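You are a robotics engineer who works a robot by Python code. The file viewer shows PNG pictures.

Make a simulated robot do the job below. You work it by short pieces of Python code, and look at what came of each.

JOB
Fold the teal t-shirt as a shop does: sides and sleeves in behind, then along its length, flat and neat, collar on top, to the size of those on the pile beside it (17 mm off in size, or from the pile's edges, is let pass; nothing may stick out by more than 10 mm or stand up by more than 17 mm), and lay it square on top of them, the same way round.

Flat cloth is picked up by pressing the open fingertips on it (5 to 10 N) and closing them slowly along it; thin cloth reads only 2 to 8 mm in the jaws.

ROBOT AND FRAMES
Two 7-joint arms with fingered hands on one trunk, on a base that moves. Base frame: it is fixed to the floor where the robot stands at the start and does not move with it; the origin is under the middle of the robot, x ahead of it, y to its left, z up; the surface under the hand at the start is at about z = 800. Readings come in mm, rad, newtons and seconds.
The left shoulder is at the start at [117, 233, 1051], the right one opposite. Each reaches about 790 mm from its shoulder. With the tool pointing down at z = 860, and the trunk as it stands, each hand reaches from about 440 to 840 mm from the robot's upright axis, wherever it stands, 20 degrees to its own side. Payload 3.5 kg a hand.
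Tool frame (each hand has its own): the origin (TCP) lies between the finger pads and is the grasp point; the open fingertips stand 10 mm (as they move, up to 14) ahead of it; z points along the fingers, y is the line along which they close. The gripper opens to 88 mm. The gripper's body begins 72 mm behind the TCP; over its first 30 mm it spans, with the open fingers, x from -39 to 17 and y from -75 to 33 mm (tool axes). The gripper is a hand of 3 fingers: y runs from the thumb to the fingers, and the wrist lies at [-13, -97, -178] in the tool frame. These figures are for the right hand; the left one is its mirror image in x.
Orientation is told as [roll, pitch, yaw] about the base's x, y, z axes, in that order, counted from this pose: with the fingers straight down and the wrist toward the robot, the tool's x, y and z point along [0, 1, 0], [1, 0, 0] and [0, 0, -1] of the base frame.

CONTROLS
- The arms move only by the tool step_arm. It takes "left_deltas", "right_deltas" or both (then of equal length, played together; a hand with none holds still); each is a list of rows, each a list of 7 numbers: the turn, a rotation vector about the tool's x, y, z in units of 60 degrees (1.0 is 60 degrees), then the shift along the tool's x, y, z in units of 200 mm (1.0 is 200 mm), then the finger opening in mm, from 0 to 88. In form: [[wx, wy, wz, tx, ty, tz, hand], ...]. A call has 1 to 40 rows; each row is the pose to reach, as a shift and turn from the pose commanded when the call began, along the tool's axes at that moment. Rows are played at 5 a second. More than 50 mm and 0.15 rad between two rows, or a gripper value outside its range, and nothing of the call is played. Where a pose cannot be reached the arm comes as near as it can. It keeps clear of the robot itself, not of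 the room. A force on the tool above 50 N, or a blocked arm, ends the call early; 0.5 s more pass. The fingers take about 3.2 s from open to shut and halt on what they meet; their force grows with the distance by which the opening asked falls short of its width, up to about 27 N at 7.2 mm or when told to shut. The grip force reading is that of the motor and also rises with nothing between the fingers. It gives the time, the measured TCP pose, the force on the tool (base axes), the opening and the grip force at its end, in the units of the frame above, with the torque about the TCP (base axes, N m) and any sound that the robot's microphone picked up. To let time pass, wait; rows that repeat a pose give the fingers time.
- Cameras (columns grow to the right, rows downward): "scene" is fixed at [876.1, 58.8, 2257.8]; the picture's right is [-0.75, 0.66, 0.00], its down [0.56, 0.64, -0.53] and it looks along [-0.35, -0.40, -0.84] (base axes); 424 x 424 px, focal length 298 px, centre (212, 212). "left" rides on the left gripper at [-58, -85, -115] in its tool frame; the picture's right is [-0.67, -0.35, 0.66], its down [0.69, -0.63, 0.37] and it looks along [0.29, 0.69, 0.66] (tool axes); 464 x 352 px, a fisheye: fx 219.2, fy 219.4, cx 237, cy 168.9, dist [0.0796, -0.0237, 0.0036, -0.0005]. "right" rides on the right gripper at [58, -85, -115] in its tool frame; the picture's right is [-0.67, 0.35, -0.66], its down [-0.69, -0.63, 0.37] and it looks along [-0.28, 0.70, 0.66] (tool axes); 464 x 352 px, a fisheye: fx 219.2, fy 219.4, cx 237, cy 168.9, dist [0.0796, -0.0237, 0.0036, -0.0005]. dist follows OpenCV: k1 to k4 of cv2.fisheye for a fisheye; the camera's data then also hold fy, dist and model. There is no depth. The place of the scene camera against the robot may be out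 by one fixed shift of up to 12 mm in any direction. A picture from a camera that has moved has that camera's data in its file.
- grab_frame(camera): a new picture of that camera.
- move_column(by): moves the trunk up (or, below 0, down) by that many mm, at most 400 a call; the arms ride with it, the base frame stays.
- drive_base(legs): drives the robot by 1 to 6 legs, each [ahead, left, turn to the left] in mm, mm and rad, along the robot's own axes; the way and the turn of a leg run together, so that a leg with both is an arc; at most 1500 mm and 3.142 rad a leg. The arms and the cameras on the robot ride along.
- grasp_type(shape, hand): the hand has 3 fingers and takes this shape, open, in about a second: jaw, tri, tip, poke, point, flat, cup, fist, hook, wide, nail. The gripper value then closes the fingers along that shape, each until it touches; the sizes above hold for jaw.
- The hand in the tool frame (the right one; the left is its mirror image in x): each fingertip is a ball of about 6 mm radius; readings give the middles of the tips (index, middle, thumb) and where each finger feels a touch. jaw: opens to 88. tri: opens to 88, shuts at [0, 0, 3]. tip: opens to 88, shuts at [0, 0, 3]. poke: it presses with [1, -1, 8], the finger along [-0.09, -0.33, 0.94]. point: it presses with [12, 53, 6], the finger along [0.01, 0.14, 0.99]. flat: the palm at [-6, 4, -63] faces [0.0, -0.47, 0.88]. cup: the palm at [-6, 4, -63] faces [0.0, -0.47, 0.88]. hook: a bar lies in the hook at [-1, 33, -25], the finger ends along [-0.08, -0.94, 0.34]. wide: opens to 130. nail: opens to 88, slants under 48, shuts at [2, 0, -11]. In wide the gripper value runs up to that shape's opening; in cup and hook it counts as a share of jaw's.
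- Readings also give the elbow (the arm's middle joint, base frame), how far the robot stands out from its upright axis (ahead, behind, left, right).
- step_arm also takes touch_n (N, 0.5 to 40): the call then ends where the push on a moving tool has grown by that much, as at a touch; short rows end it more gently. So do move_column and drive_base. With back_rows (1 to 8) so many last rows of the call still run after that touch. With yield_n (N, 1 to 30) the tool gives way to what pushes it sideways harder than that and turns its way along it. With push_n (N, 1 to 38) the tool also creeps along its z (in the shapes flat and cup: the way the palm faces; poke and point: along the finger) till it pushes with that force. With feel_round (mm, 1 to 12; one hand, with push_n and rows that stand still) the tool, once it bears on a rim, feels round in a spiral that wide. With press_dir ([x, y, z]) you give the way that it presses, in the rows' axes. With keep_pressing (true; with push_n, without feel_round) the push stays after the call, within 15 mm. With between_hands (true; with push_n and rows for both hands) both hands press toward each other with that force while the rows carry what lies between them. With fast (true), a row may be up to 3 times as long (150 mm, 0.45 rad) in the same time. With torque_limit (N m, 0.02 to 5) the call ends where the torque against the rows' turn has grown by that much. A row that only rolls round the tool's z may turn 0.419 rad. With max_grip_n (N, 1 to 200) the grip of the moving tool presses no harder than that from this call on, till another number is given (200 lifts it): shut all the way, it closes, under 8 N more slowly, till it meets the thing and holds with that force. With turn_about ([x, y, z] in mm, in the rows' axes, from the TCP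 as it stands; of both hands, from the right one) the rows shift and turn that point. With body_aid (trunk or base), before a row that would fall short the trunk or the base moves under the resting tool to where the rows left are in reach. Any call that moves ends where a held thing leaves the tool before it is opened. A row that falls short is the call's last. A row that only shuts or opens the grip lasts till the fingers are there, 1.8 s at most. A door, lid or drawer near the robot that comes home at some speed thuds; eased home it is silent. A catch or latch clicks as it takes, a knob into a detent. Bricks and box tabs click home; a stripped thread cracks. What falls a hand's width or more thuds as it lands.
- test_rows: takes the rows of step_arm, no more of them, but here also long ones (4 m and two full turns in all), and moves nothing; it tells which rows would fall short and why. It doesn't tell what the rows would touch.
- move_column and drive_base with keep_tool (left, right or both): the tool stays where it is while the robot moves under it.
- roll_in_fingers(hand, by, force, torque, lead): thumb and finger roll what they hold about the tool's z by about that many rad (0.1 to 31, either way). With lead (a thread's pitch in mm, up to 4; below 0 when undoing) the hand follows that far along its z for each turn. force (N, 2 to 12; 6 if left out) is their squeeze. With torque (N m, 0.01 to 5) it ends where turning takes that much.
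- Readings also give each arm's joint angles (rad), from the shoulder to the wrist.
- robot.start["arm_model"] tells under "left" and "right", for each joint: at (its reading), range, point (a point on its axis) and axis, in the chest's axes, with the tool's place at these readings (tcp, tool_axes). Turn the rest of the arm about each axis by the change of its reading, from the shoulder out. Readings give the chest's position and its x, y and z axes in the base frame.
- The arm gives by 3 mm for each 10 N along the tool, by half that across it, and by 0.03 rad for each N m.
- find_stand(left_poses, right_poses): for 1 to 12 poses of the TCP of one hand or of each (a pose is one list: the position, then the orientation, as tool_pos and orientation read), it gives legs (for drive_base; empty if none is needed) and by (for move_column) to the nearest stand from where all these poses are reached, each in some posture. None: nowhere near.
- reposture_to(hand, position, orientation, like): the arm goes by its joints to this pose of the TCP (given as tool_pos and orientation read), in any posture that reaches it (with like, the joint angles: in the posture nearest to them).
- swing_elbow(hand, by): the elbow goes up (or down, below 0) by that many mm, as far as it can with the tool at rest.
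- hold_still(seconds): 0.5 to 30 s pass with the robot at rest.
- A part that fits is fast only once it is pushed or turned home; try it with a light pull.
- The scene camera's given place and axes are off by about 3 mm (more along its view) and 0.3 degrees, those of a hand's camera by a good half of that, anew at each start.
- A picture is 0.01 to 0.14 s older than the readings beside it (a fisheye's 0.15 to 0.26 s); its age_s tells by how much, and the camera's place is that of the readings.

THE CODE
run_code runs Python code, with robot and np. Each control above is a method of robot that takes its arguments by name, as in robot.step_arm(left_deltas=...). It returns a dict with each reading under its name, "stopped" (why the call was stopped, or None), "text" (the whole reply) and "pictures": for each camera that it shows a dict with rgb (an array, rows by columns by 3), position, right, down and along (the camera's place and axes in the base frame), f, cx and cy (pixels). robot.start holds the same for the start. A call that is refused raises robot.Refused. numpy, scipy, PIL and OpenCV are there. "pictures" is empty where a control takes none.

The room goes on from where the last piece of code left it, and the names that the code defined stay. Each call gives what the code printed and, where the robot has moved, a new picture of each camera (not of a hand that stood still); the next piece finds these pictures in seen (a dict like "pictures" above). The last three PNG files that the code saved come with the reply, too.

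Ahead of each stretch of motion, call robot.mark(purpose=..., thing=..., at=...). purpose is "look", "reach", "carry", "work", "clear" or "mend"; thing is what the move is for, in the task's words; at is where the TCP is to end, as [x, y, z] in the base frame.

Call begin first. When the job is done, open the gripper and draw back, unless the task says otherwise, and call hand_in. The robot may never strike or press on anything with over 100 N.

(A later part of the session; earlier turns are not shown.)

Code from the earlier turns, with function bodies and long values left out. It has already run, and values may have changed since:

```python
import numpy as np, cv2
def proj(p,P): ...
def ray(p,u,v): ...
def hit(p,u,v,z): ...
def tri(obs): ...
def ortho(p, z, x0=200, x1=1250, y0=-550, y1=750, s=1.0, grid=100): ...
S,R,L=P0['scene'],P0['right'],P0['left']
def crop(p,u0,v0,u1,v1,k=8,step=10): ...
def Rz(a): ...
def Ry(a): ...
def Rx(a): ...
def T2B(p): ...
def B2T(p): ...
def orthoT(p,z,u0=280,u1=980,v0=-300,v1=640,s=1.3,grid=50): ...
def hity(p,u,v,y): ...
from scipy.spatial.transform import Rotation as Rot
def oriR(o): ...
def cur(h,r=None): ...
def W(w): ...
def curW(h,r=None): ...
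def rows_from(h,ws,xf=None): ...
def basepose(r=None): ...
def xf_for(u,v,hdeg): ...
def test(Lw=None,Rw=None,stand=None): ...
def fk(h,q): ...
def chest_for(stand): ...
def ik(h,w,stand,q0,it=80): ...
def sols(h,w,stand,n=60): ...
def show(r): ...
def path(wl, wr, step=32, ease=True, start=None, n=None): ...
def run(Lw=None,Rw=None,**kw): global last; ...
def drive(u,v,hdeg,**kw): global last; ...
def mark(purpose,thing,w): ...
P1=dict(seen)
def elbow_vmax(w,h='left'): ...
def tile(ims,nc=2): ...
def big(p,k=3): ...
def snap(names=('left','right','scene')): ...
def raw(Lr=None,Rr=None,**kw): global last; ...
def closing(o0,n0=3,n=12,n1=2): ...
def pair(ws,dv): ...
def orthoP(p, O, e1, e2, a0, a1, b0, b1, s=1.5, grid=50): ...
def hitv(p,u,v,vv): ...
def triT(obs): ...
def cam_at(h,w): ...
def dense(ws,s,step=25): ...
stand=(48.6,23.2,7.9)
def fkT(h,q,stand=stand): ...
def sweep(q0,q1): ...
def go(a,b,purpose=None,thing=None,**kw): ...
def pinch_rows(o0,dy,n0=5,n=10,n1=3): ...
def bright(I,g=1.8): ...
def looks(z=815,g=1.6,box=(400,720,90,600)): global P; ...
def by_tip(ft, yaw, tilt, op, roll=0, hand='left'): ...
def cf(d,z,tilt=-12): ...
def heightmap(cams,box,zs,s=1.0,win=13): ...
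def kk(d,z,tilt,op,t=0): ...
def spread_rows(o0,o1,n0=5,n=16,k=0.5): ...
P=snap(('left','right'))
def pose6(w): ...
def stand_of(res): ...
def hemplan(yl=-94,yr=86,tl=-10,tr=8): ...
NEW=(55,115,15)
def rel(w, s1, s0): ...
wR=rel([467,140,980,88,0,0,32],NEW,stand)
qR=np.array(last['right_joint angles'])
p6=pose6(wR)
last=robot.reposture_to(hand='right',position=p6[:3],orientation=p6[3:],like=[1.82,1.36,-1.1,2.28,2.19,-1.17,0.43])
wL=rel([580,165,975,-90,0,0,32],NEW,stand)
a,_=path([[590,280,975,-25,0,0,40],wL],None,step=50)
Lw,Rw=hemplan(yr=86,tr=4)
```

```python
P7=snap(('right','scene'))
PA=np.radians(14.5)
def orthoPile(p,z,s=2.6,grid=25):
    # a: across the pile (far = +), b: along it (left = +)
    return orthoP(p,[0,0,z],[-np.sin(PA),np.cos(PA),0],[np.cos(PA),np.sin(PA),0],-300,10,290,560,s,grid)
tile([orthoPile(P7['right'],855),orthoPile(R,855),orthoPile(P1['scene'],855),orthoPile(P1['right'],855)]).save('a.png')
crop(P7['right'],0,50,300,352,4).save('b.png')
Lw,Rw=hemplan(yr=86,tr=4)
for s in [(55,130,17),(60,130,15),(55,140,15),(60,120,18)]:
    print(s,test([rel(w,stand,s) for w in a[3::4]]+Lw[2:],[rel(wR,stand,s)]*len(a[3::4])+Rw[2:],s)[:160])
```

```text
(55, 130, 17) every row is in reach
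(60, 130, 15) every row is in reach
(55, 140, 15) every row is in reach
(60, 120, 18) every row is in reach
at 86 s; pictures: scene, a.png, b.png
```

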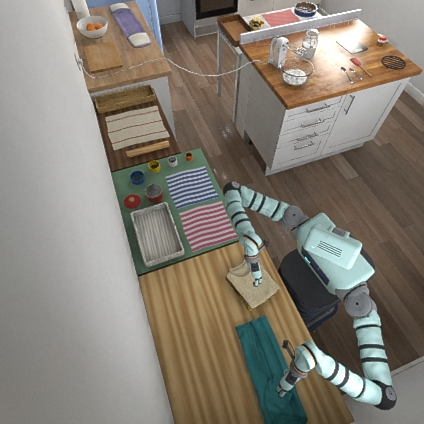

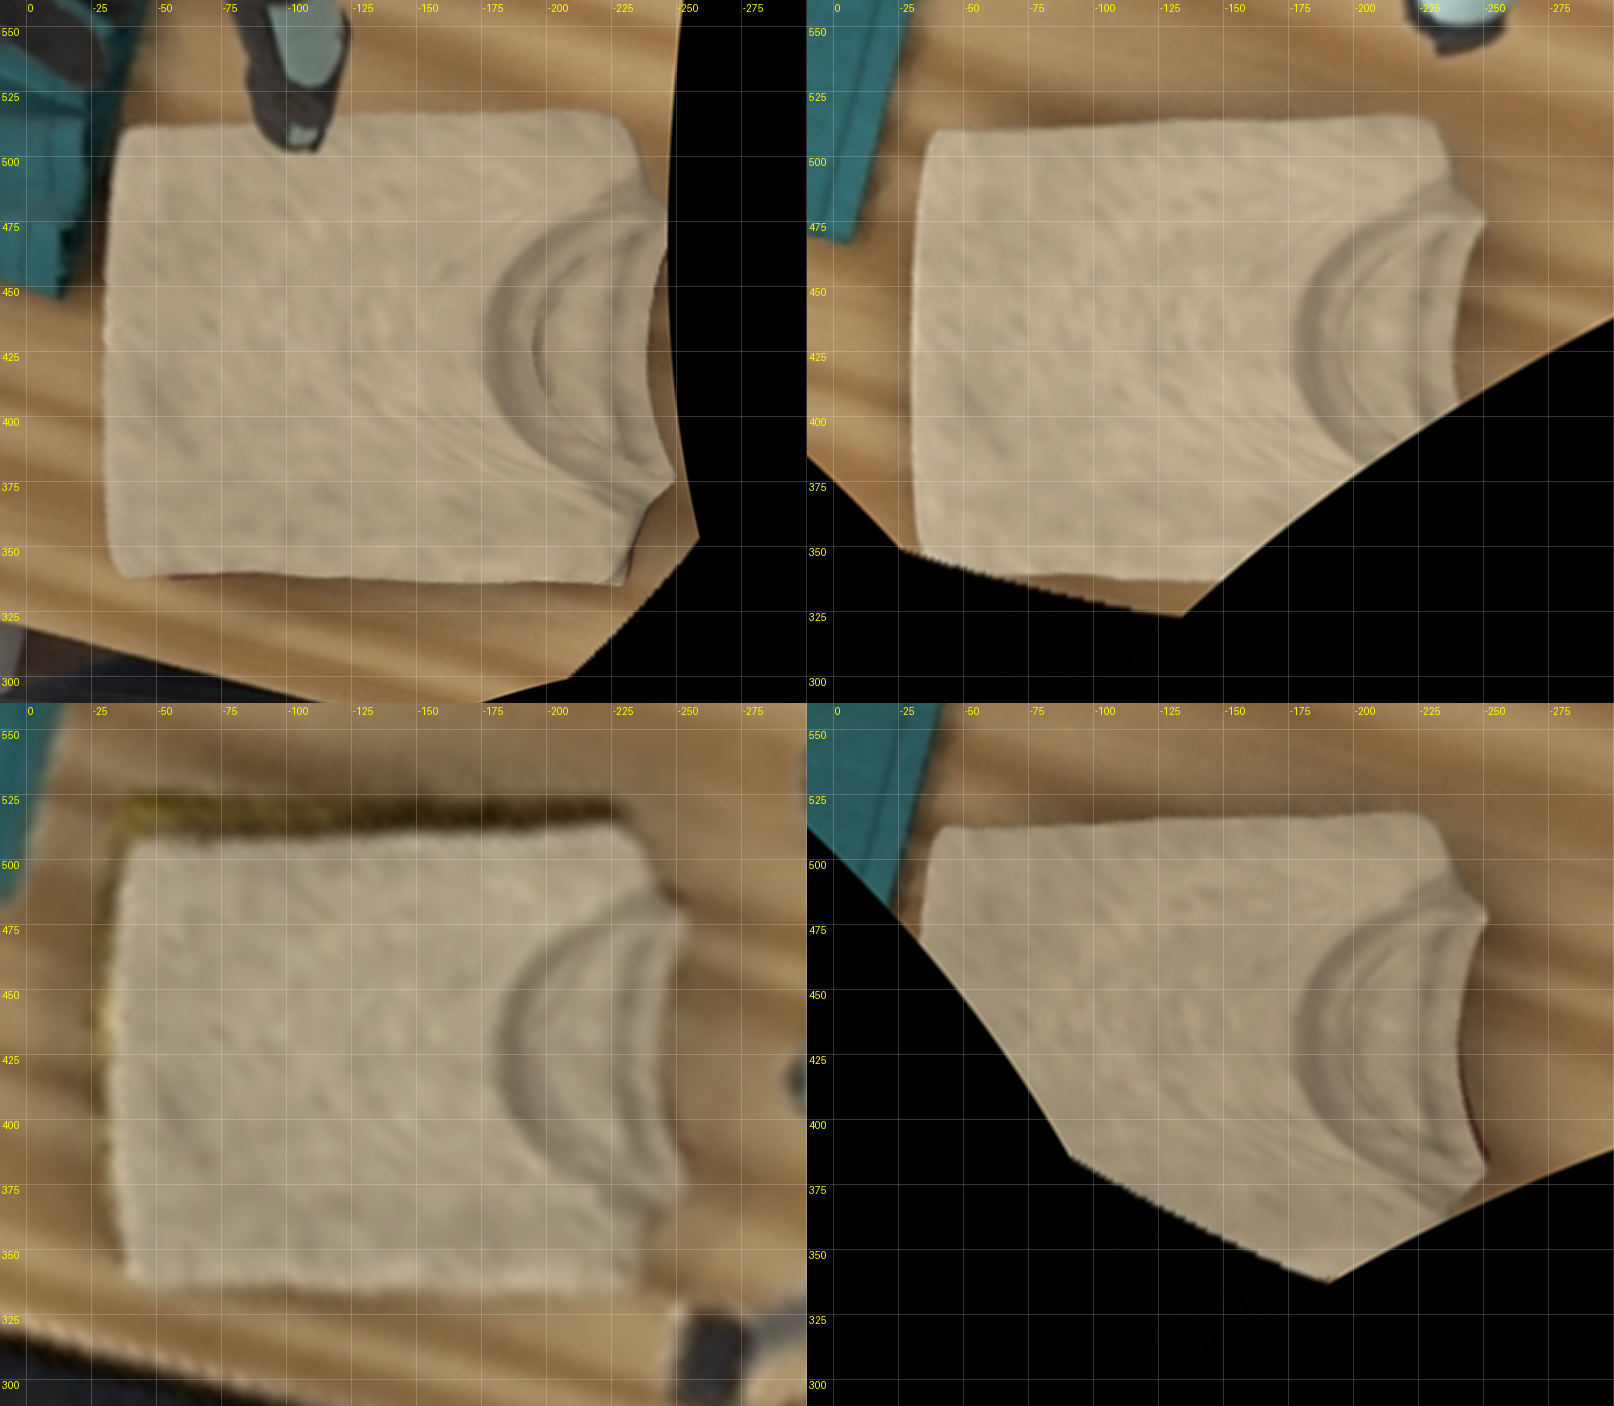

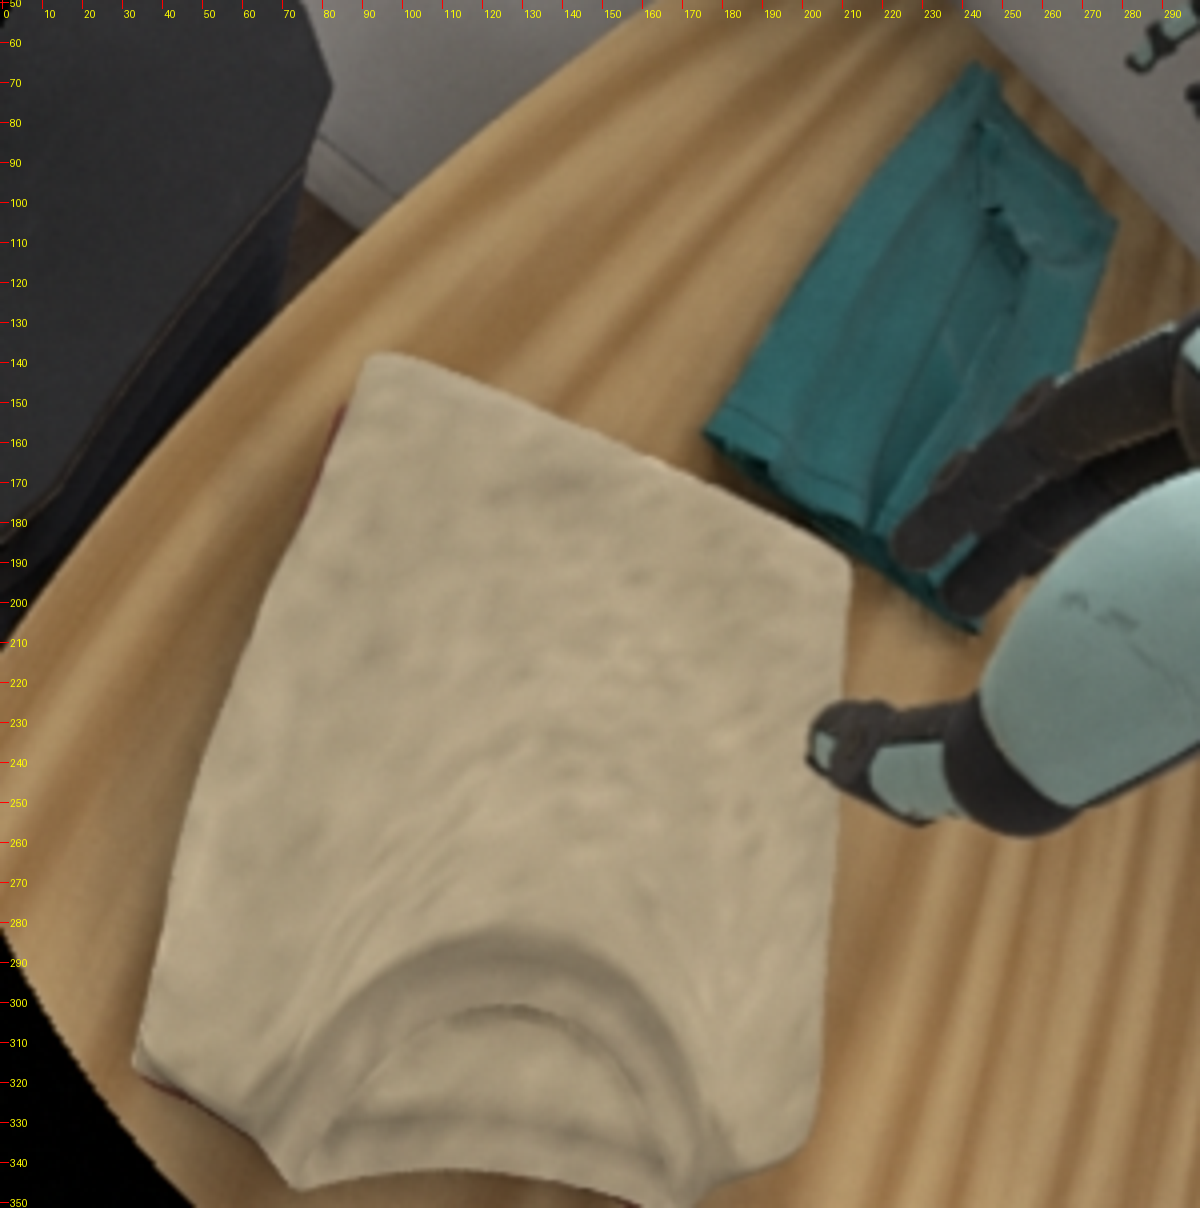

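```python
NEW=(58,128,17)
wL=rel([582,165,975,-90,0,0,32],NEW,stand)
a,_=path([[585,250,975,-22,0,0,40],wL],None,step=45,n=21)
rr=rows_from('left',a)
st_=max(np.linalg.norm((Rot.from_rotvec(np.array(x[:3])*np.pi/3).inv()*Rot.from_rotvec(np.array(y[:3])*np.pi/3)).as_rotvec()) for x,y in zip(rr,rr[1:]));print(st_)
if st_<0.148 and go(a,None,'reach','teal t-shirt, hem corners'):
    drive(*NEW)
    looks(z=812,box=(400,720,50,560))
```

```text
0.12644535600044784
rows 21 every row is in reach elbow v max 547
t 90.7 stopped: None base [48.6 23.2  7.9] chest [107.1, -8.1, 1043.9]
left [572.4 -24.7 974.7 -98.9  -0.    0.1  32.5] F [ 0.9  0.  -1. ] grip 0.1 elbow [ 428.  252. 1010.] tips [[-4.7, 22.1, 3.2], [8.9, 21.7, 3.1], [0.1, -23.2, 2.6]] q [1.682, 0.197, -0.529, 1.189, 2.147, -2.047, 0.042]
right [461.1  -4.5 979.6  80.9  -0.    0.   31. ] F [0.3 0.2 0.9] grip 0.1 elbow [ 414. -384. 1128.] tips [[5.6, 20.5, 2.7], [-8.5, 20.5, 2.6], [0.5, -21.7, 2.8]] q [1.815, 1.353, -1.075, 2.292, 2.185, -1.182, 0.459]
   left joints allow a turn about the tool's z of : [0.698, -1.222]
t 92.4 stopped: None base [ 56.1 127.7  17.2] chest [153.6, 94.7, 1043.9]
left [582.3 163.2 975.1 -89.8  -0.1   0.1  32.5] F [ 0.4  0.6 -0.7] grip 0.1 elbow [ 396.  414. 1010.] tips [[-5.7, 23.0, 3.5], [8.9, 21.7, 3.1], [0.1, -23.2, 2.6]] q [1.684, 0.197, -0.531, 1.187, 2.149, -2.047, 0.045]
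right [469.2 165.1 979.8  90.1  -0.    0.   31. ] F [ 0.5 -0.1  0.1] grip 0.0 elbow [ 482. -217. 1128.] tips [[5.6, 20.5, 2.7], [-8.5, 20.5, 2.6], [0.5, -21.7, 2.8]] q [1.815, 1.354, -1.073, 2.292, 2.185, -1.18, 0.457]
at 92 s; pictures: scene, right, left, a.png, b.png
```

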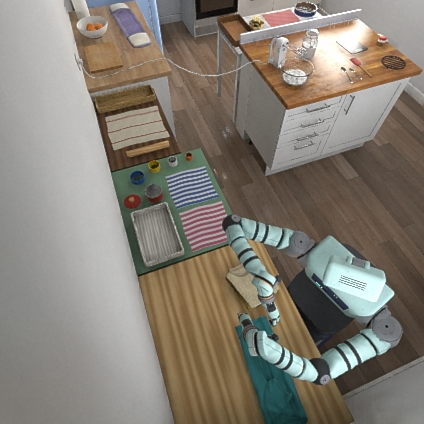

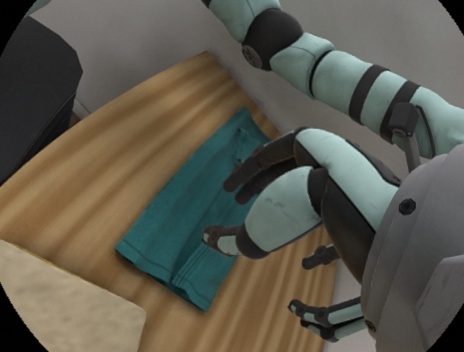

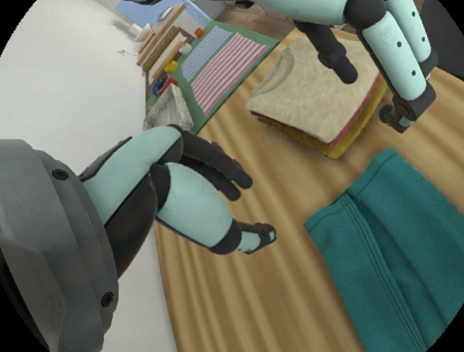

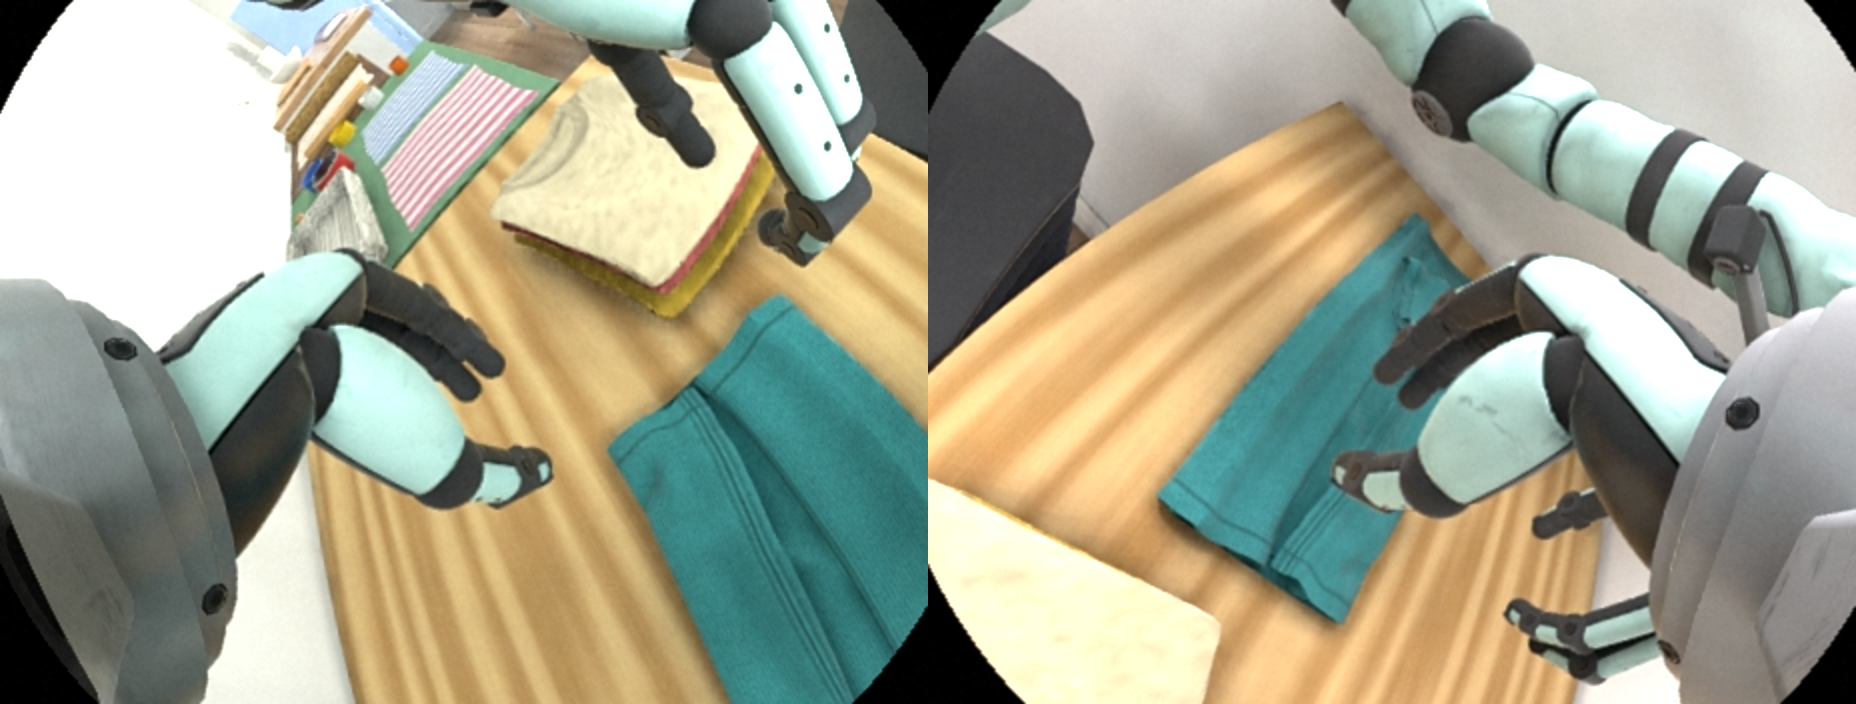

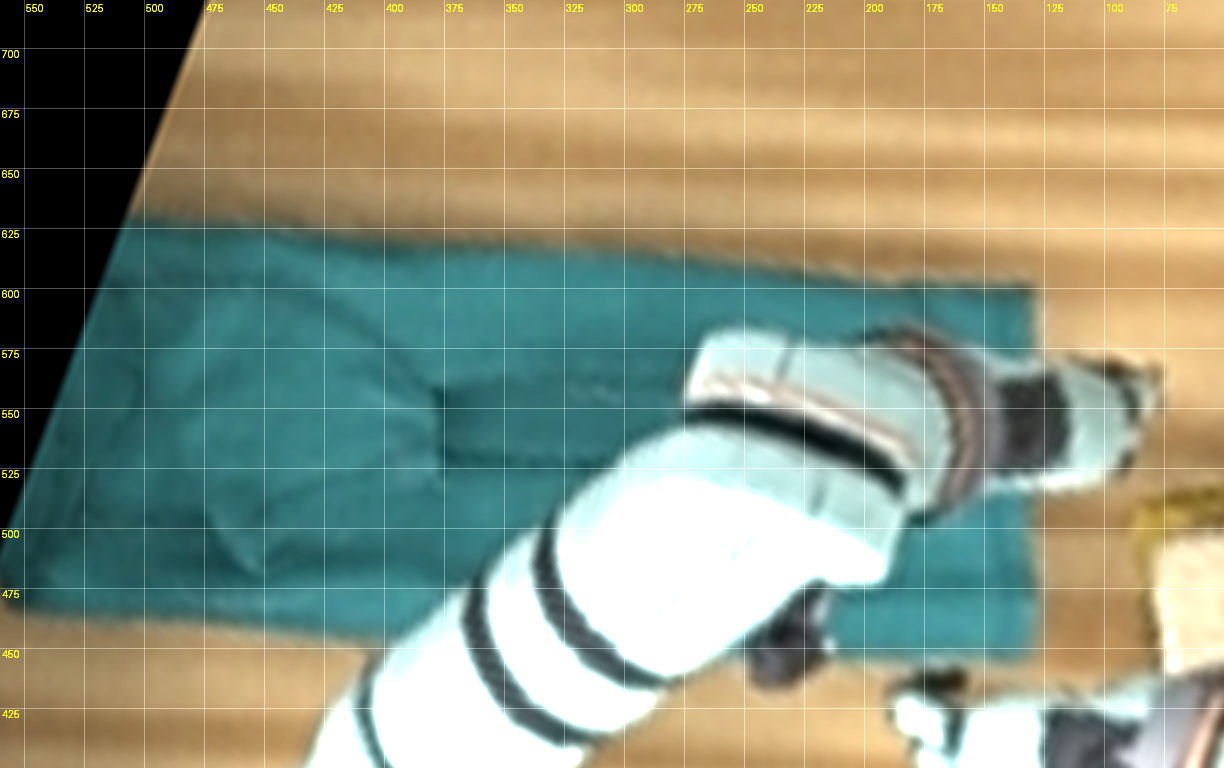

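```python
P8=P
a,b=path([[576,148,880,-92,0,0,32],[575,145,838,-92,0,0,32]],[[468,151,880,88,0,0,30],[468,148,838,88,0,0,30]],step=30)
go(a,b,'reach','teal t-shirt, hem corners')
P=snap()
bright(tile([big(P['left'],2),big(P['right'],2)]),1.4).save('a.png')
tile([bright(orthoT(P[k],812,420,630,60,260,4,10),1.6) for k in('left','right')]).save('c.png')
```

```text
rows 8 every row is in reach elbow v max 453
t 95.5 stopped: None base [ 56.1 127.5  17.1] chest [153.5, 94.9, 1044.4]
left [574.9 147.2 837.3 -92.2   0.2  -0.3  32.5] F [0.8 0.6 0.6] grip 0.0 elbow [373. 412. 927.] tips [[-5.7, 23.0, 3.5], [8.9, 21.7, 3.1], [0.1, -23.2, 2.6]] q [1.424, 0.136, -0.651, 1.229, 1.909, -1.827, -0.208]
right [468.  149.8 838.3  88.1  -0.    0.1  31. ] F [ 0.8 -0.1  0.7] grip 0.0 elbow [ 485. -232. 1054.] tips [[5.6, 20.5, 2.7], [-8.5, 20.5, 2.6], [0.5, -21.7, 2.8]] q [1.447, 1.321, -1.201, 2.4, 1.609, -0.958, 0.496]
   left joints allow a turn about the tool's z of : [0.698, -1.222]
   right joints allow a turn about the tool's z of : [0.349, -1.396]
at 96 s; pictures: scene, right, left, a.png, c.png
```

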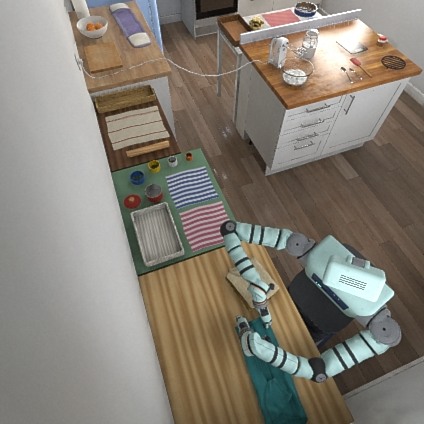

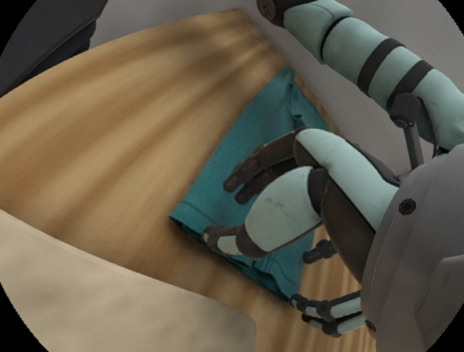

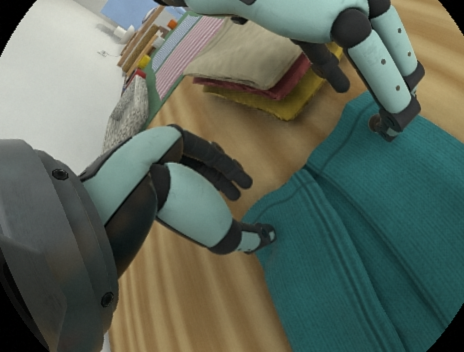

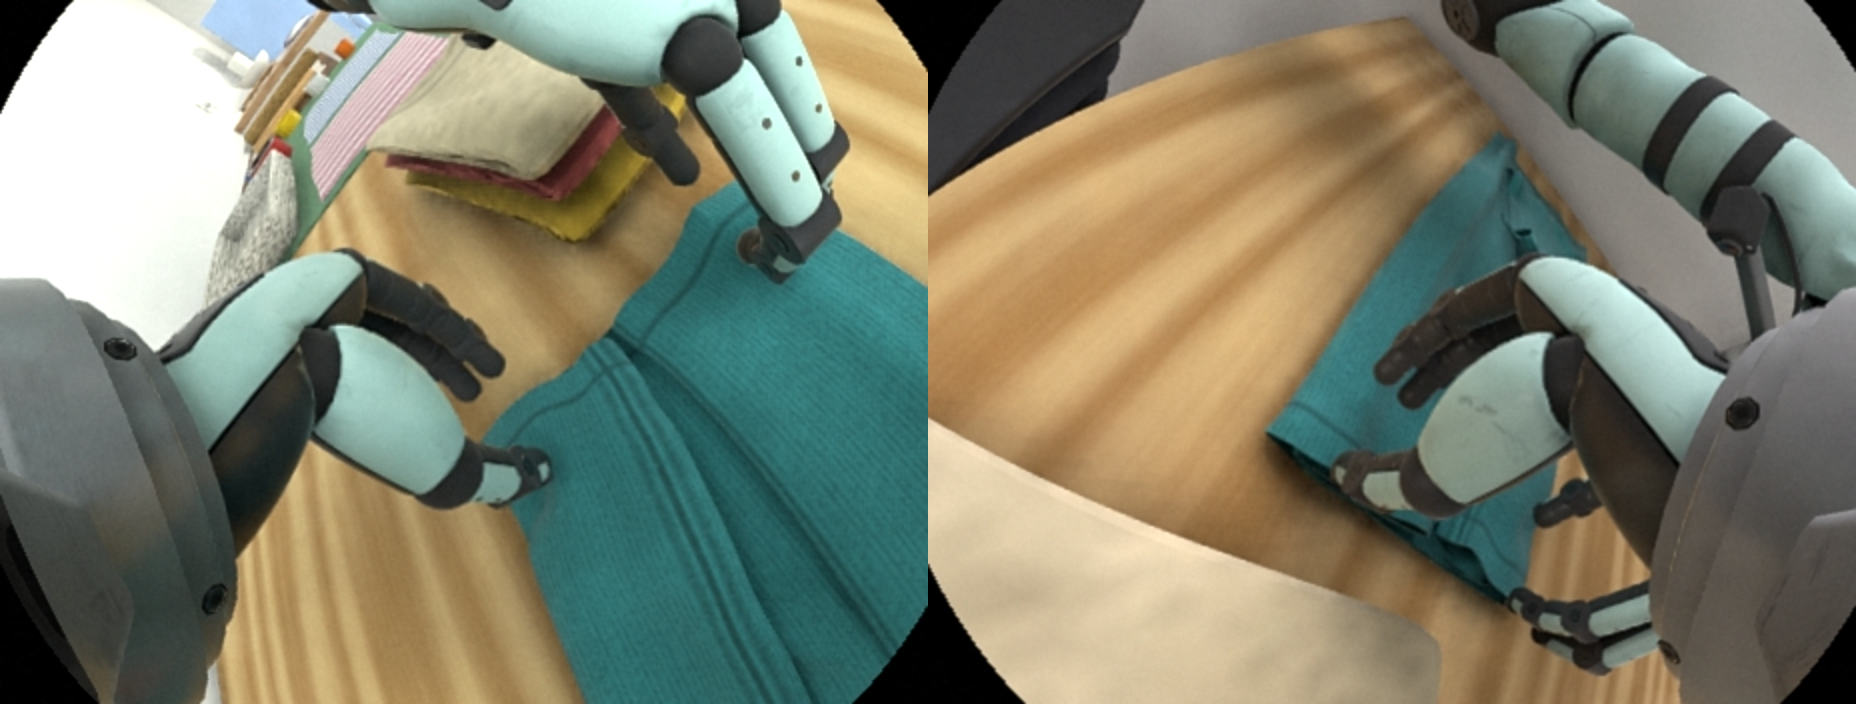

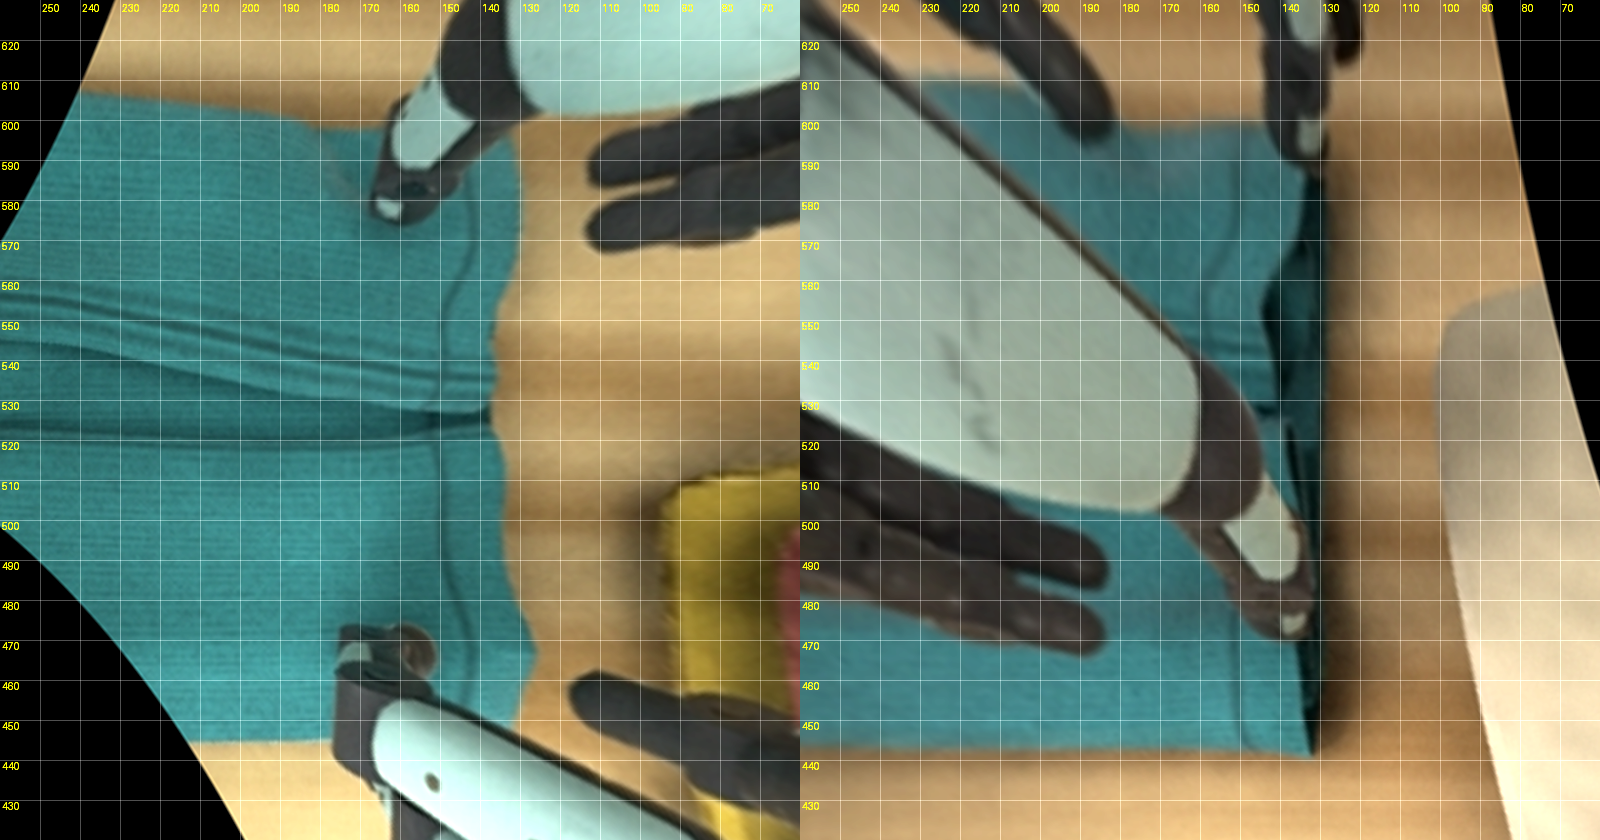

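```python
a,b=path([[575,144,816,-92,0,0,32]],[[468,146,816,88,0,0,31]],n=3)
run(a,b)
raw(pinch_rows(32,-15),pinch_rows(31,10),push_n=7)
P=snap()
bright(tile([big(P['left'],2),big(P['right'],2)]),1.4).save('a.png')
bright(orthoT(P['scene'],812,400,720,50,600,2.4,25),1.6).save('b.png')
tile([bright(orthoT(P[k],812,420,630,60,260,4,10),1.6) for k in('left','right')]).save('c.png')
```

```text
t 96.6 stopped: None base [ 56.1 127.5  17.1] chest [153.3, 94.8, 1044.4]
left [574.5 143.9 816.5 -91.7  -0.1   0.2  32.5] F [0.5 1.4 0.6] grip 0.0 elbow [368. 409. 916.] tips [[-5.7, 23.0, 3.5], [8.9, 21.7, 3.1], [0.1, -23.2, 2.6]] q [1.388, 0.122, -0.665, 1.225, 1.85, -1.789, -0.241]
right [467.8 145.7 816.4  88.1   0.1   0.1  31. ] F [-0.5  0.7  0.7] grip 0.1 elbow [ 483. -236. 1041.] tips [[5.6, 20.5, 2.7], [-8.5, 20.5, 2.6], [0.5, -21.7, 2.8]] q [1.384, 1.311, -1.218, 2.393, 1.531, -0.929, 0.482]
   left joints allow a turn about the tool's z of : [0.698, -1.222]
   right joints allow a turn about the tool's z of : [0.349, -1.396]
t 100.7 stopped: None base [ 56.1 127.6  17.1] chest [151.9, 95.0, 1044.5]
left [574.7 158.  810.7 -91.6  -0.    0.2   3.8] F [ 1.1 -1.6  6. ] grip 26.8 elbow [364. 418. 911.] tips [[-5.1, 9.7, 4.3], [9.8, 3.4, 0.8], [-1.5, -1.4, 0.1]] q [1.363, 0.148, -0.658, 1.236, 1.862, -1.794, -0.264]
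right [467.8 156.3 813.   88.1   0.2   0.    6.2] F [-1.8 -0.5  8.4] grip 26.9 elbow [ 490. -225. 1034.] tips [[4.9, 7.2, 3.2], [-10.5, 7.5, 2.6], [1.3, -6.2, 0.3]] q [1.388, 1.264, -1.223, 2.368, 1.504, -0.944, 0.511]
   left_mean force : [-0.37, -1.47, 7.01]
   right_mean force : [-2.51, -0.02, 7.47]
   left joints allow a turn about the tool's z of : [0.698, -1.396]
   right joints allow a turn about the tool's z of : [0.524, -1.396]
at 101 s; pictures: scene, right, left, a.png, b.png, c.png
```

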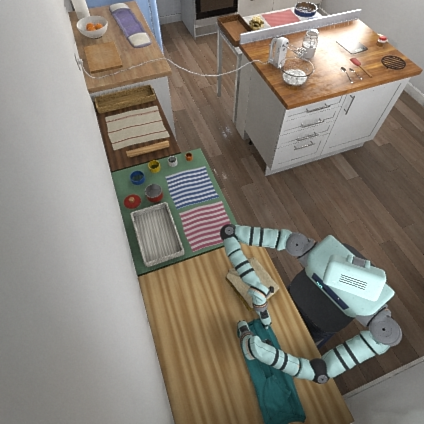

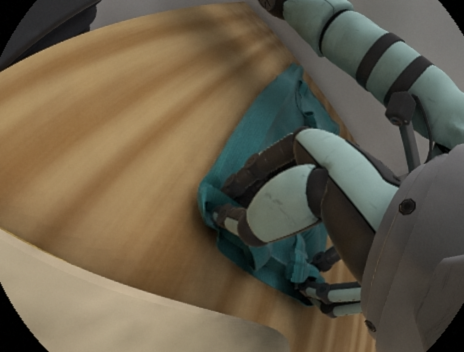

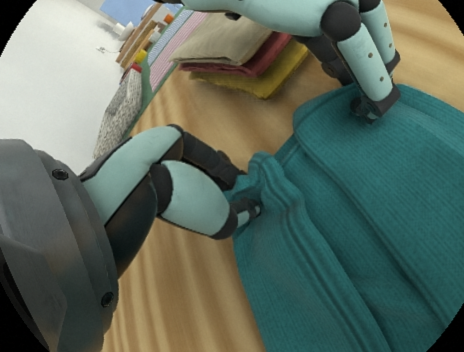

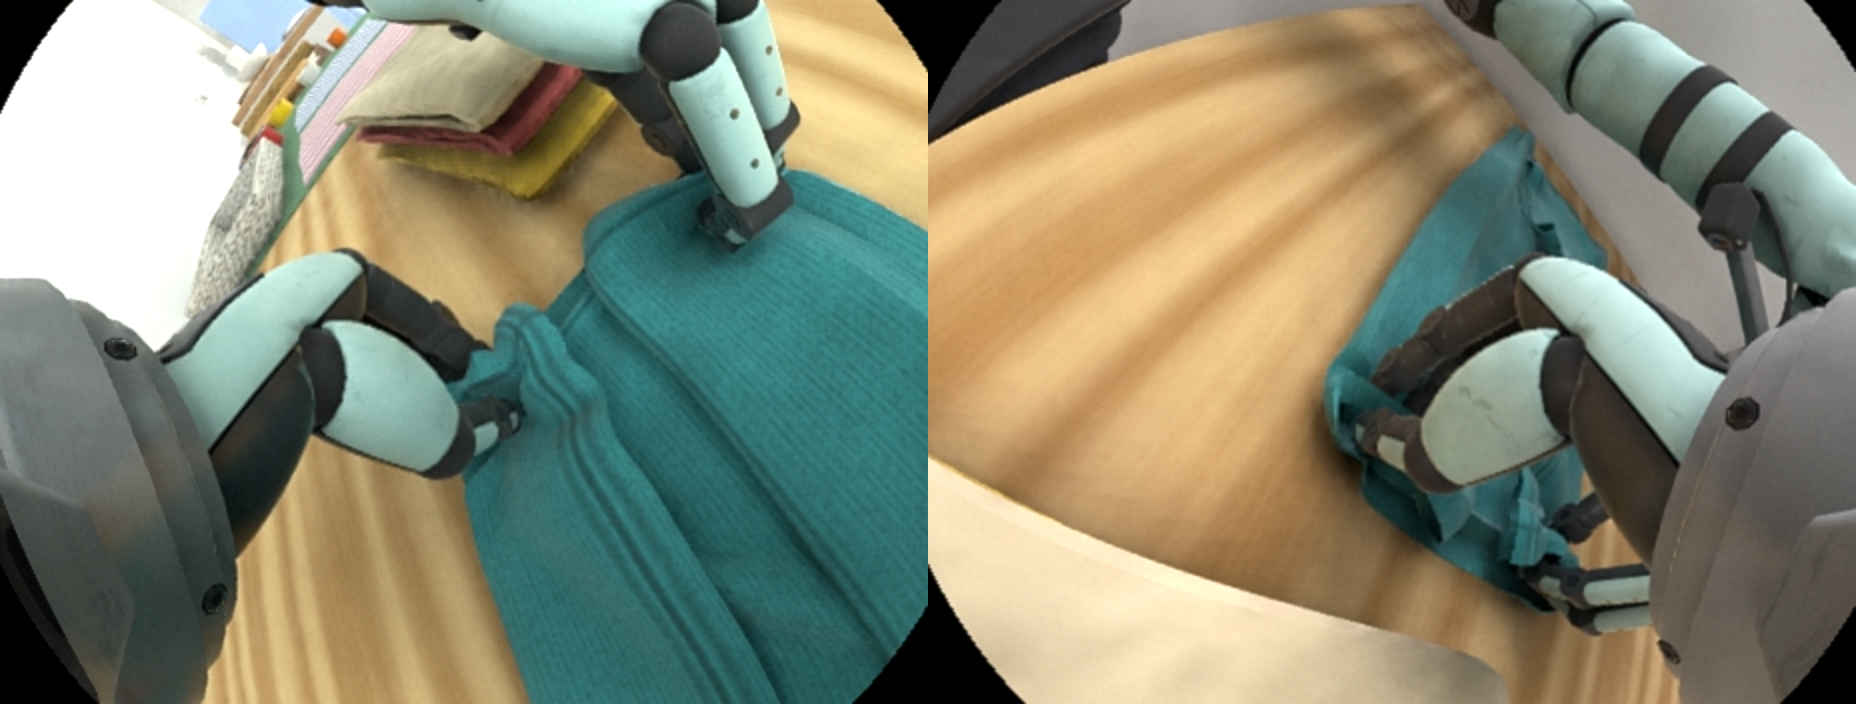

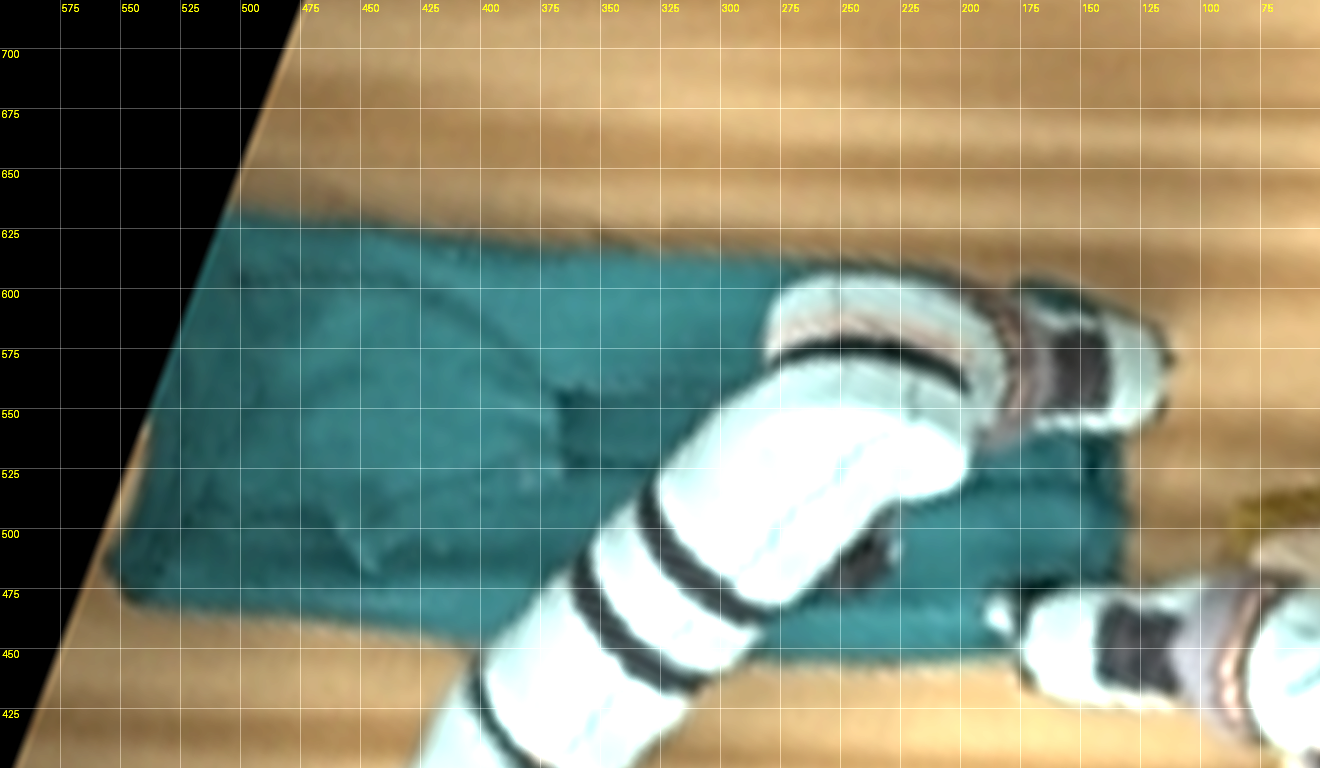

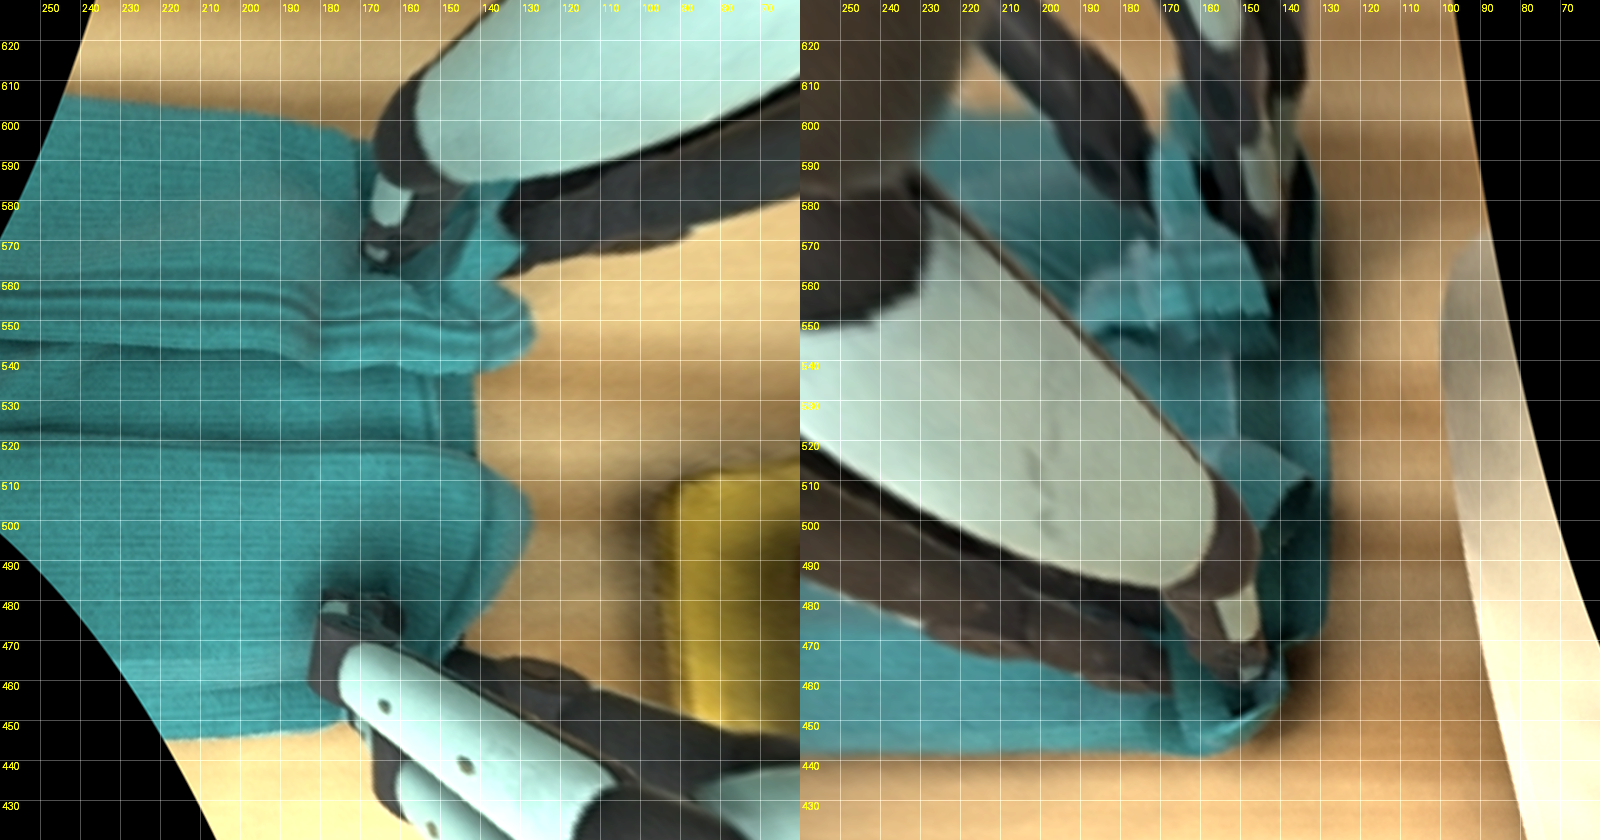

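```python
a,b=path([[575,161,835,-92,0,0,0],[577,182,868,-92,0,0,0]],[[467,159,837,88,0,0,0],[468,181,868,88,0,0,0]],step=14)
go(a,b,'work','teal t-shirt: fold the hem up to the shoulders')
P=snap()
bright(tile([big(P['left'],2),big(P['right'],2)]),1.4).save('a.png')
tile([bright(crop(P['left'],180,40,464,324,3),1.8),bright(crop(P['right'],120,60,404,344,3),1.8)]).save('c.png')
```

```text
rows 8 every row is in reach elbow v max 475
t 103.6 stopped: None base [ 56.1 127.5  17.1] chest [153.6, 95.1, 1044.3]
left [577.6 182.9 864.9 -92.1  -0.1   0.1   1. ] F [ 0.6 -0.8 -0.2] grip 26.5 elbow [375. 439. 942.] tips [[-5.7, 9.1, 3.8], [7.4, 2.7, 0.7], [-1.5, -1.4, 0.1]] q [1.452, 0.236, -0.635, 1.285, 2.018, -1.888, -0.171]
right [468.4 180.6 865.1  87.6  -0.1  -0.3   3.2] F [0.2 0.2 1.1] grip 26.8 elbow [ 503. -202. 1063.] tips [[5.9, 6.9, 3.7], [-10.0, 7.8, 3.3], [2.6, -5.5, 0.3]] q [1.555, 1.223, -1.189, 2.356, 1.665, -1.045, 0.609]
   left joints allow a turn about the tool's z of : [0.873, -1.396]
   right joints allow a turn about the tool's z of : [1.571, -1.396]
at 104 s; pictures: scene, right, left, a.png, c.png
```

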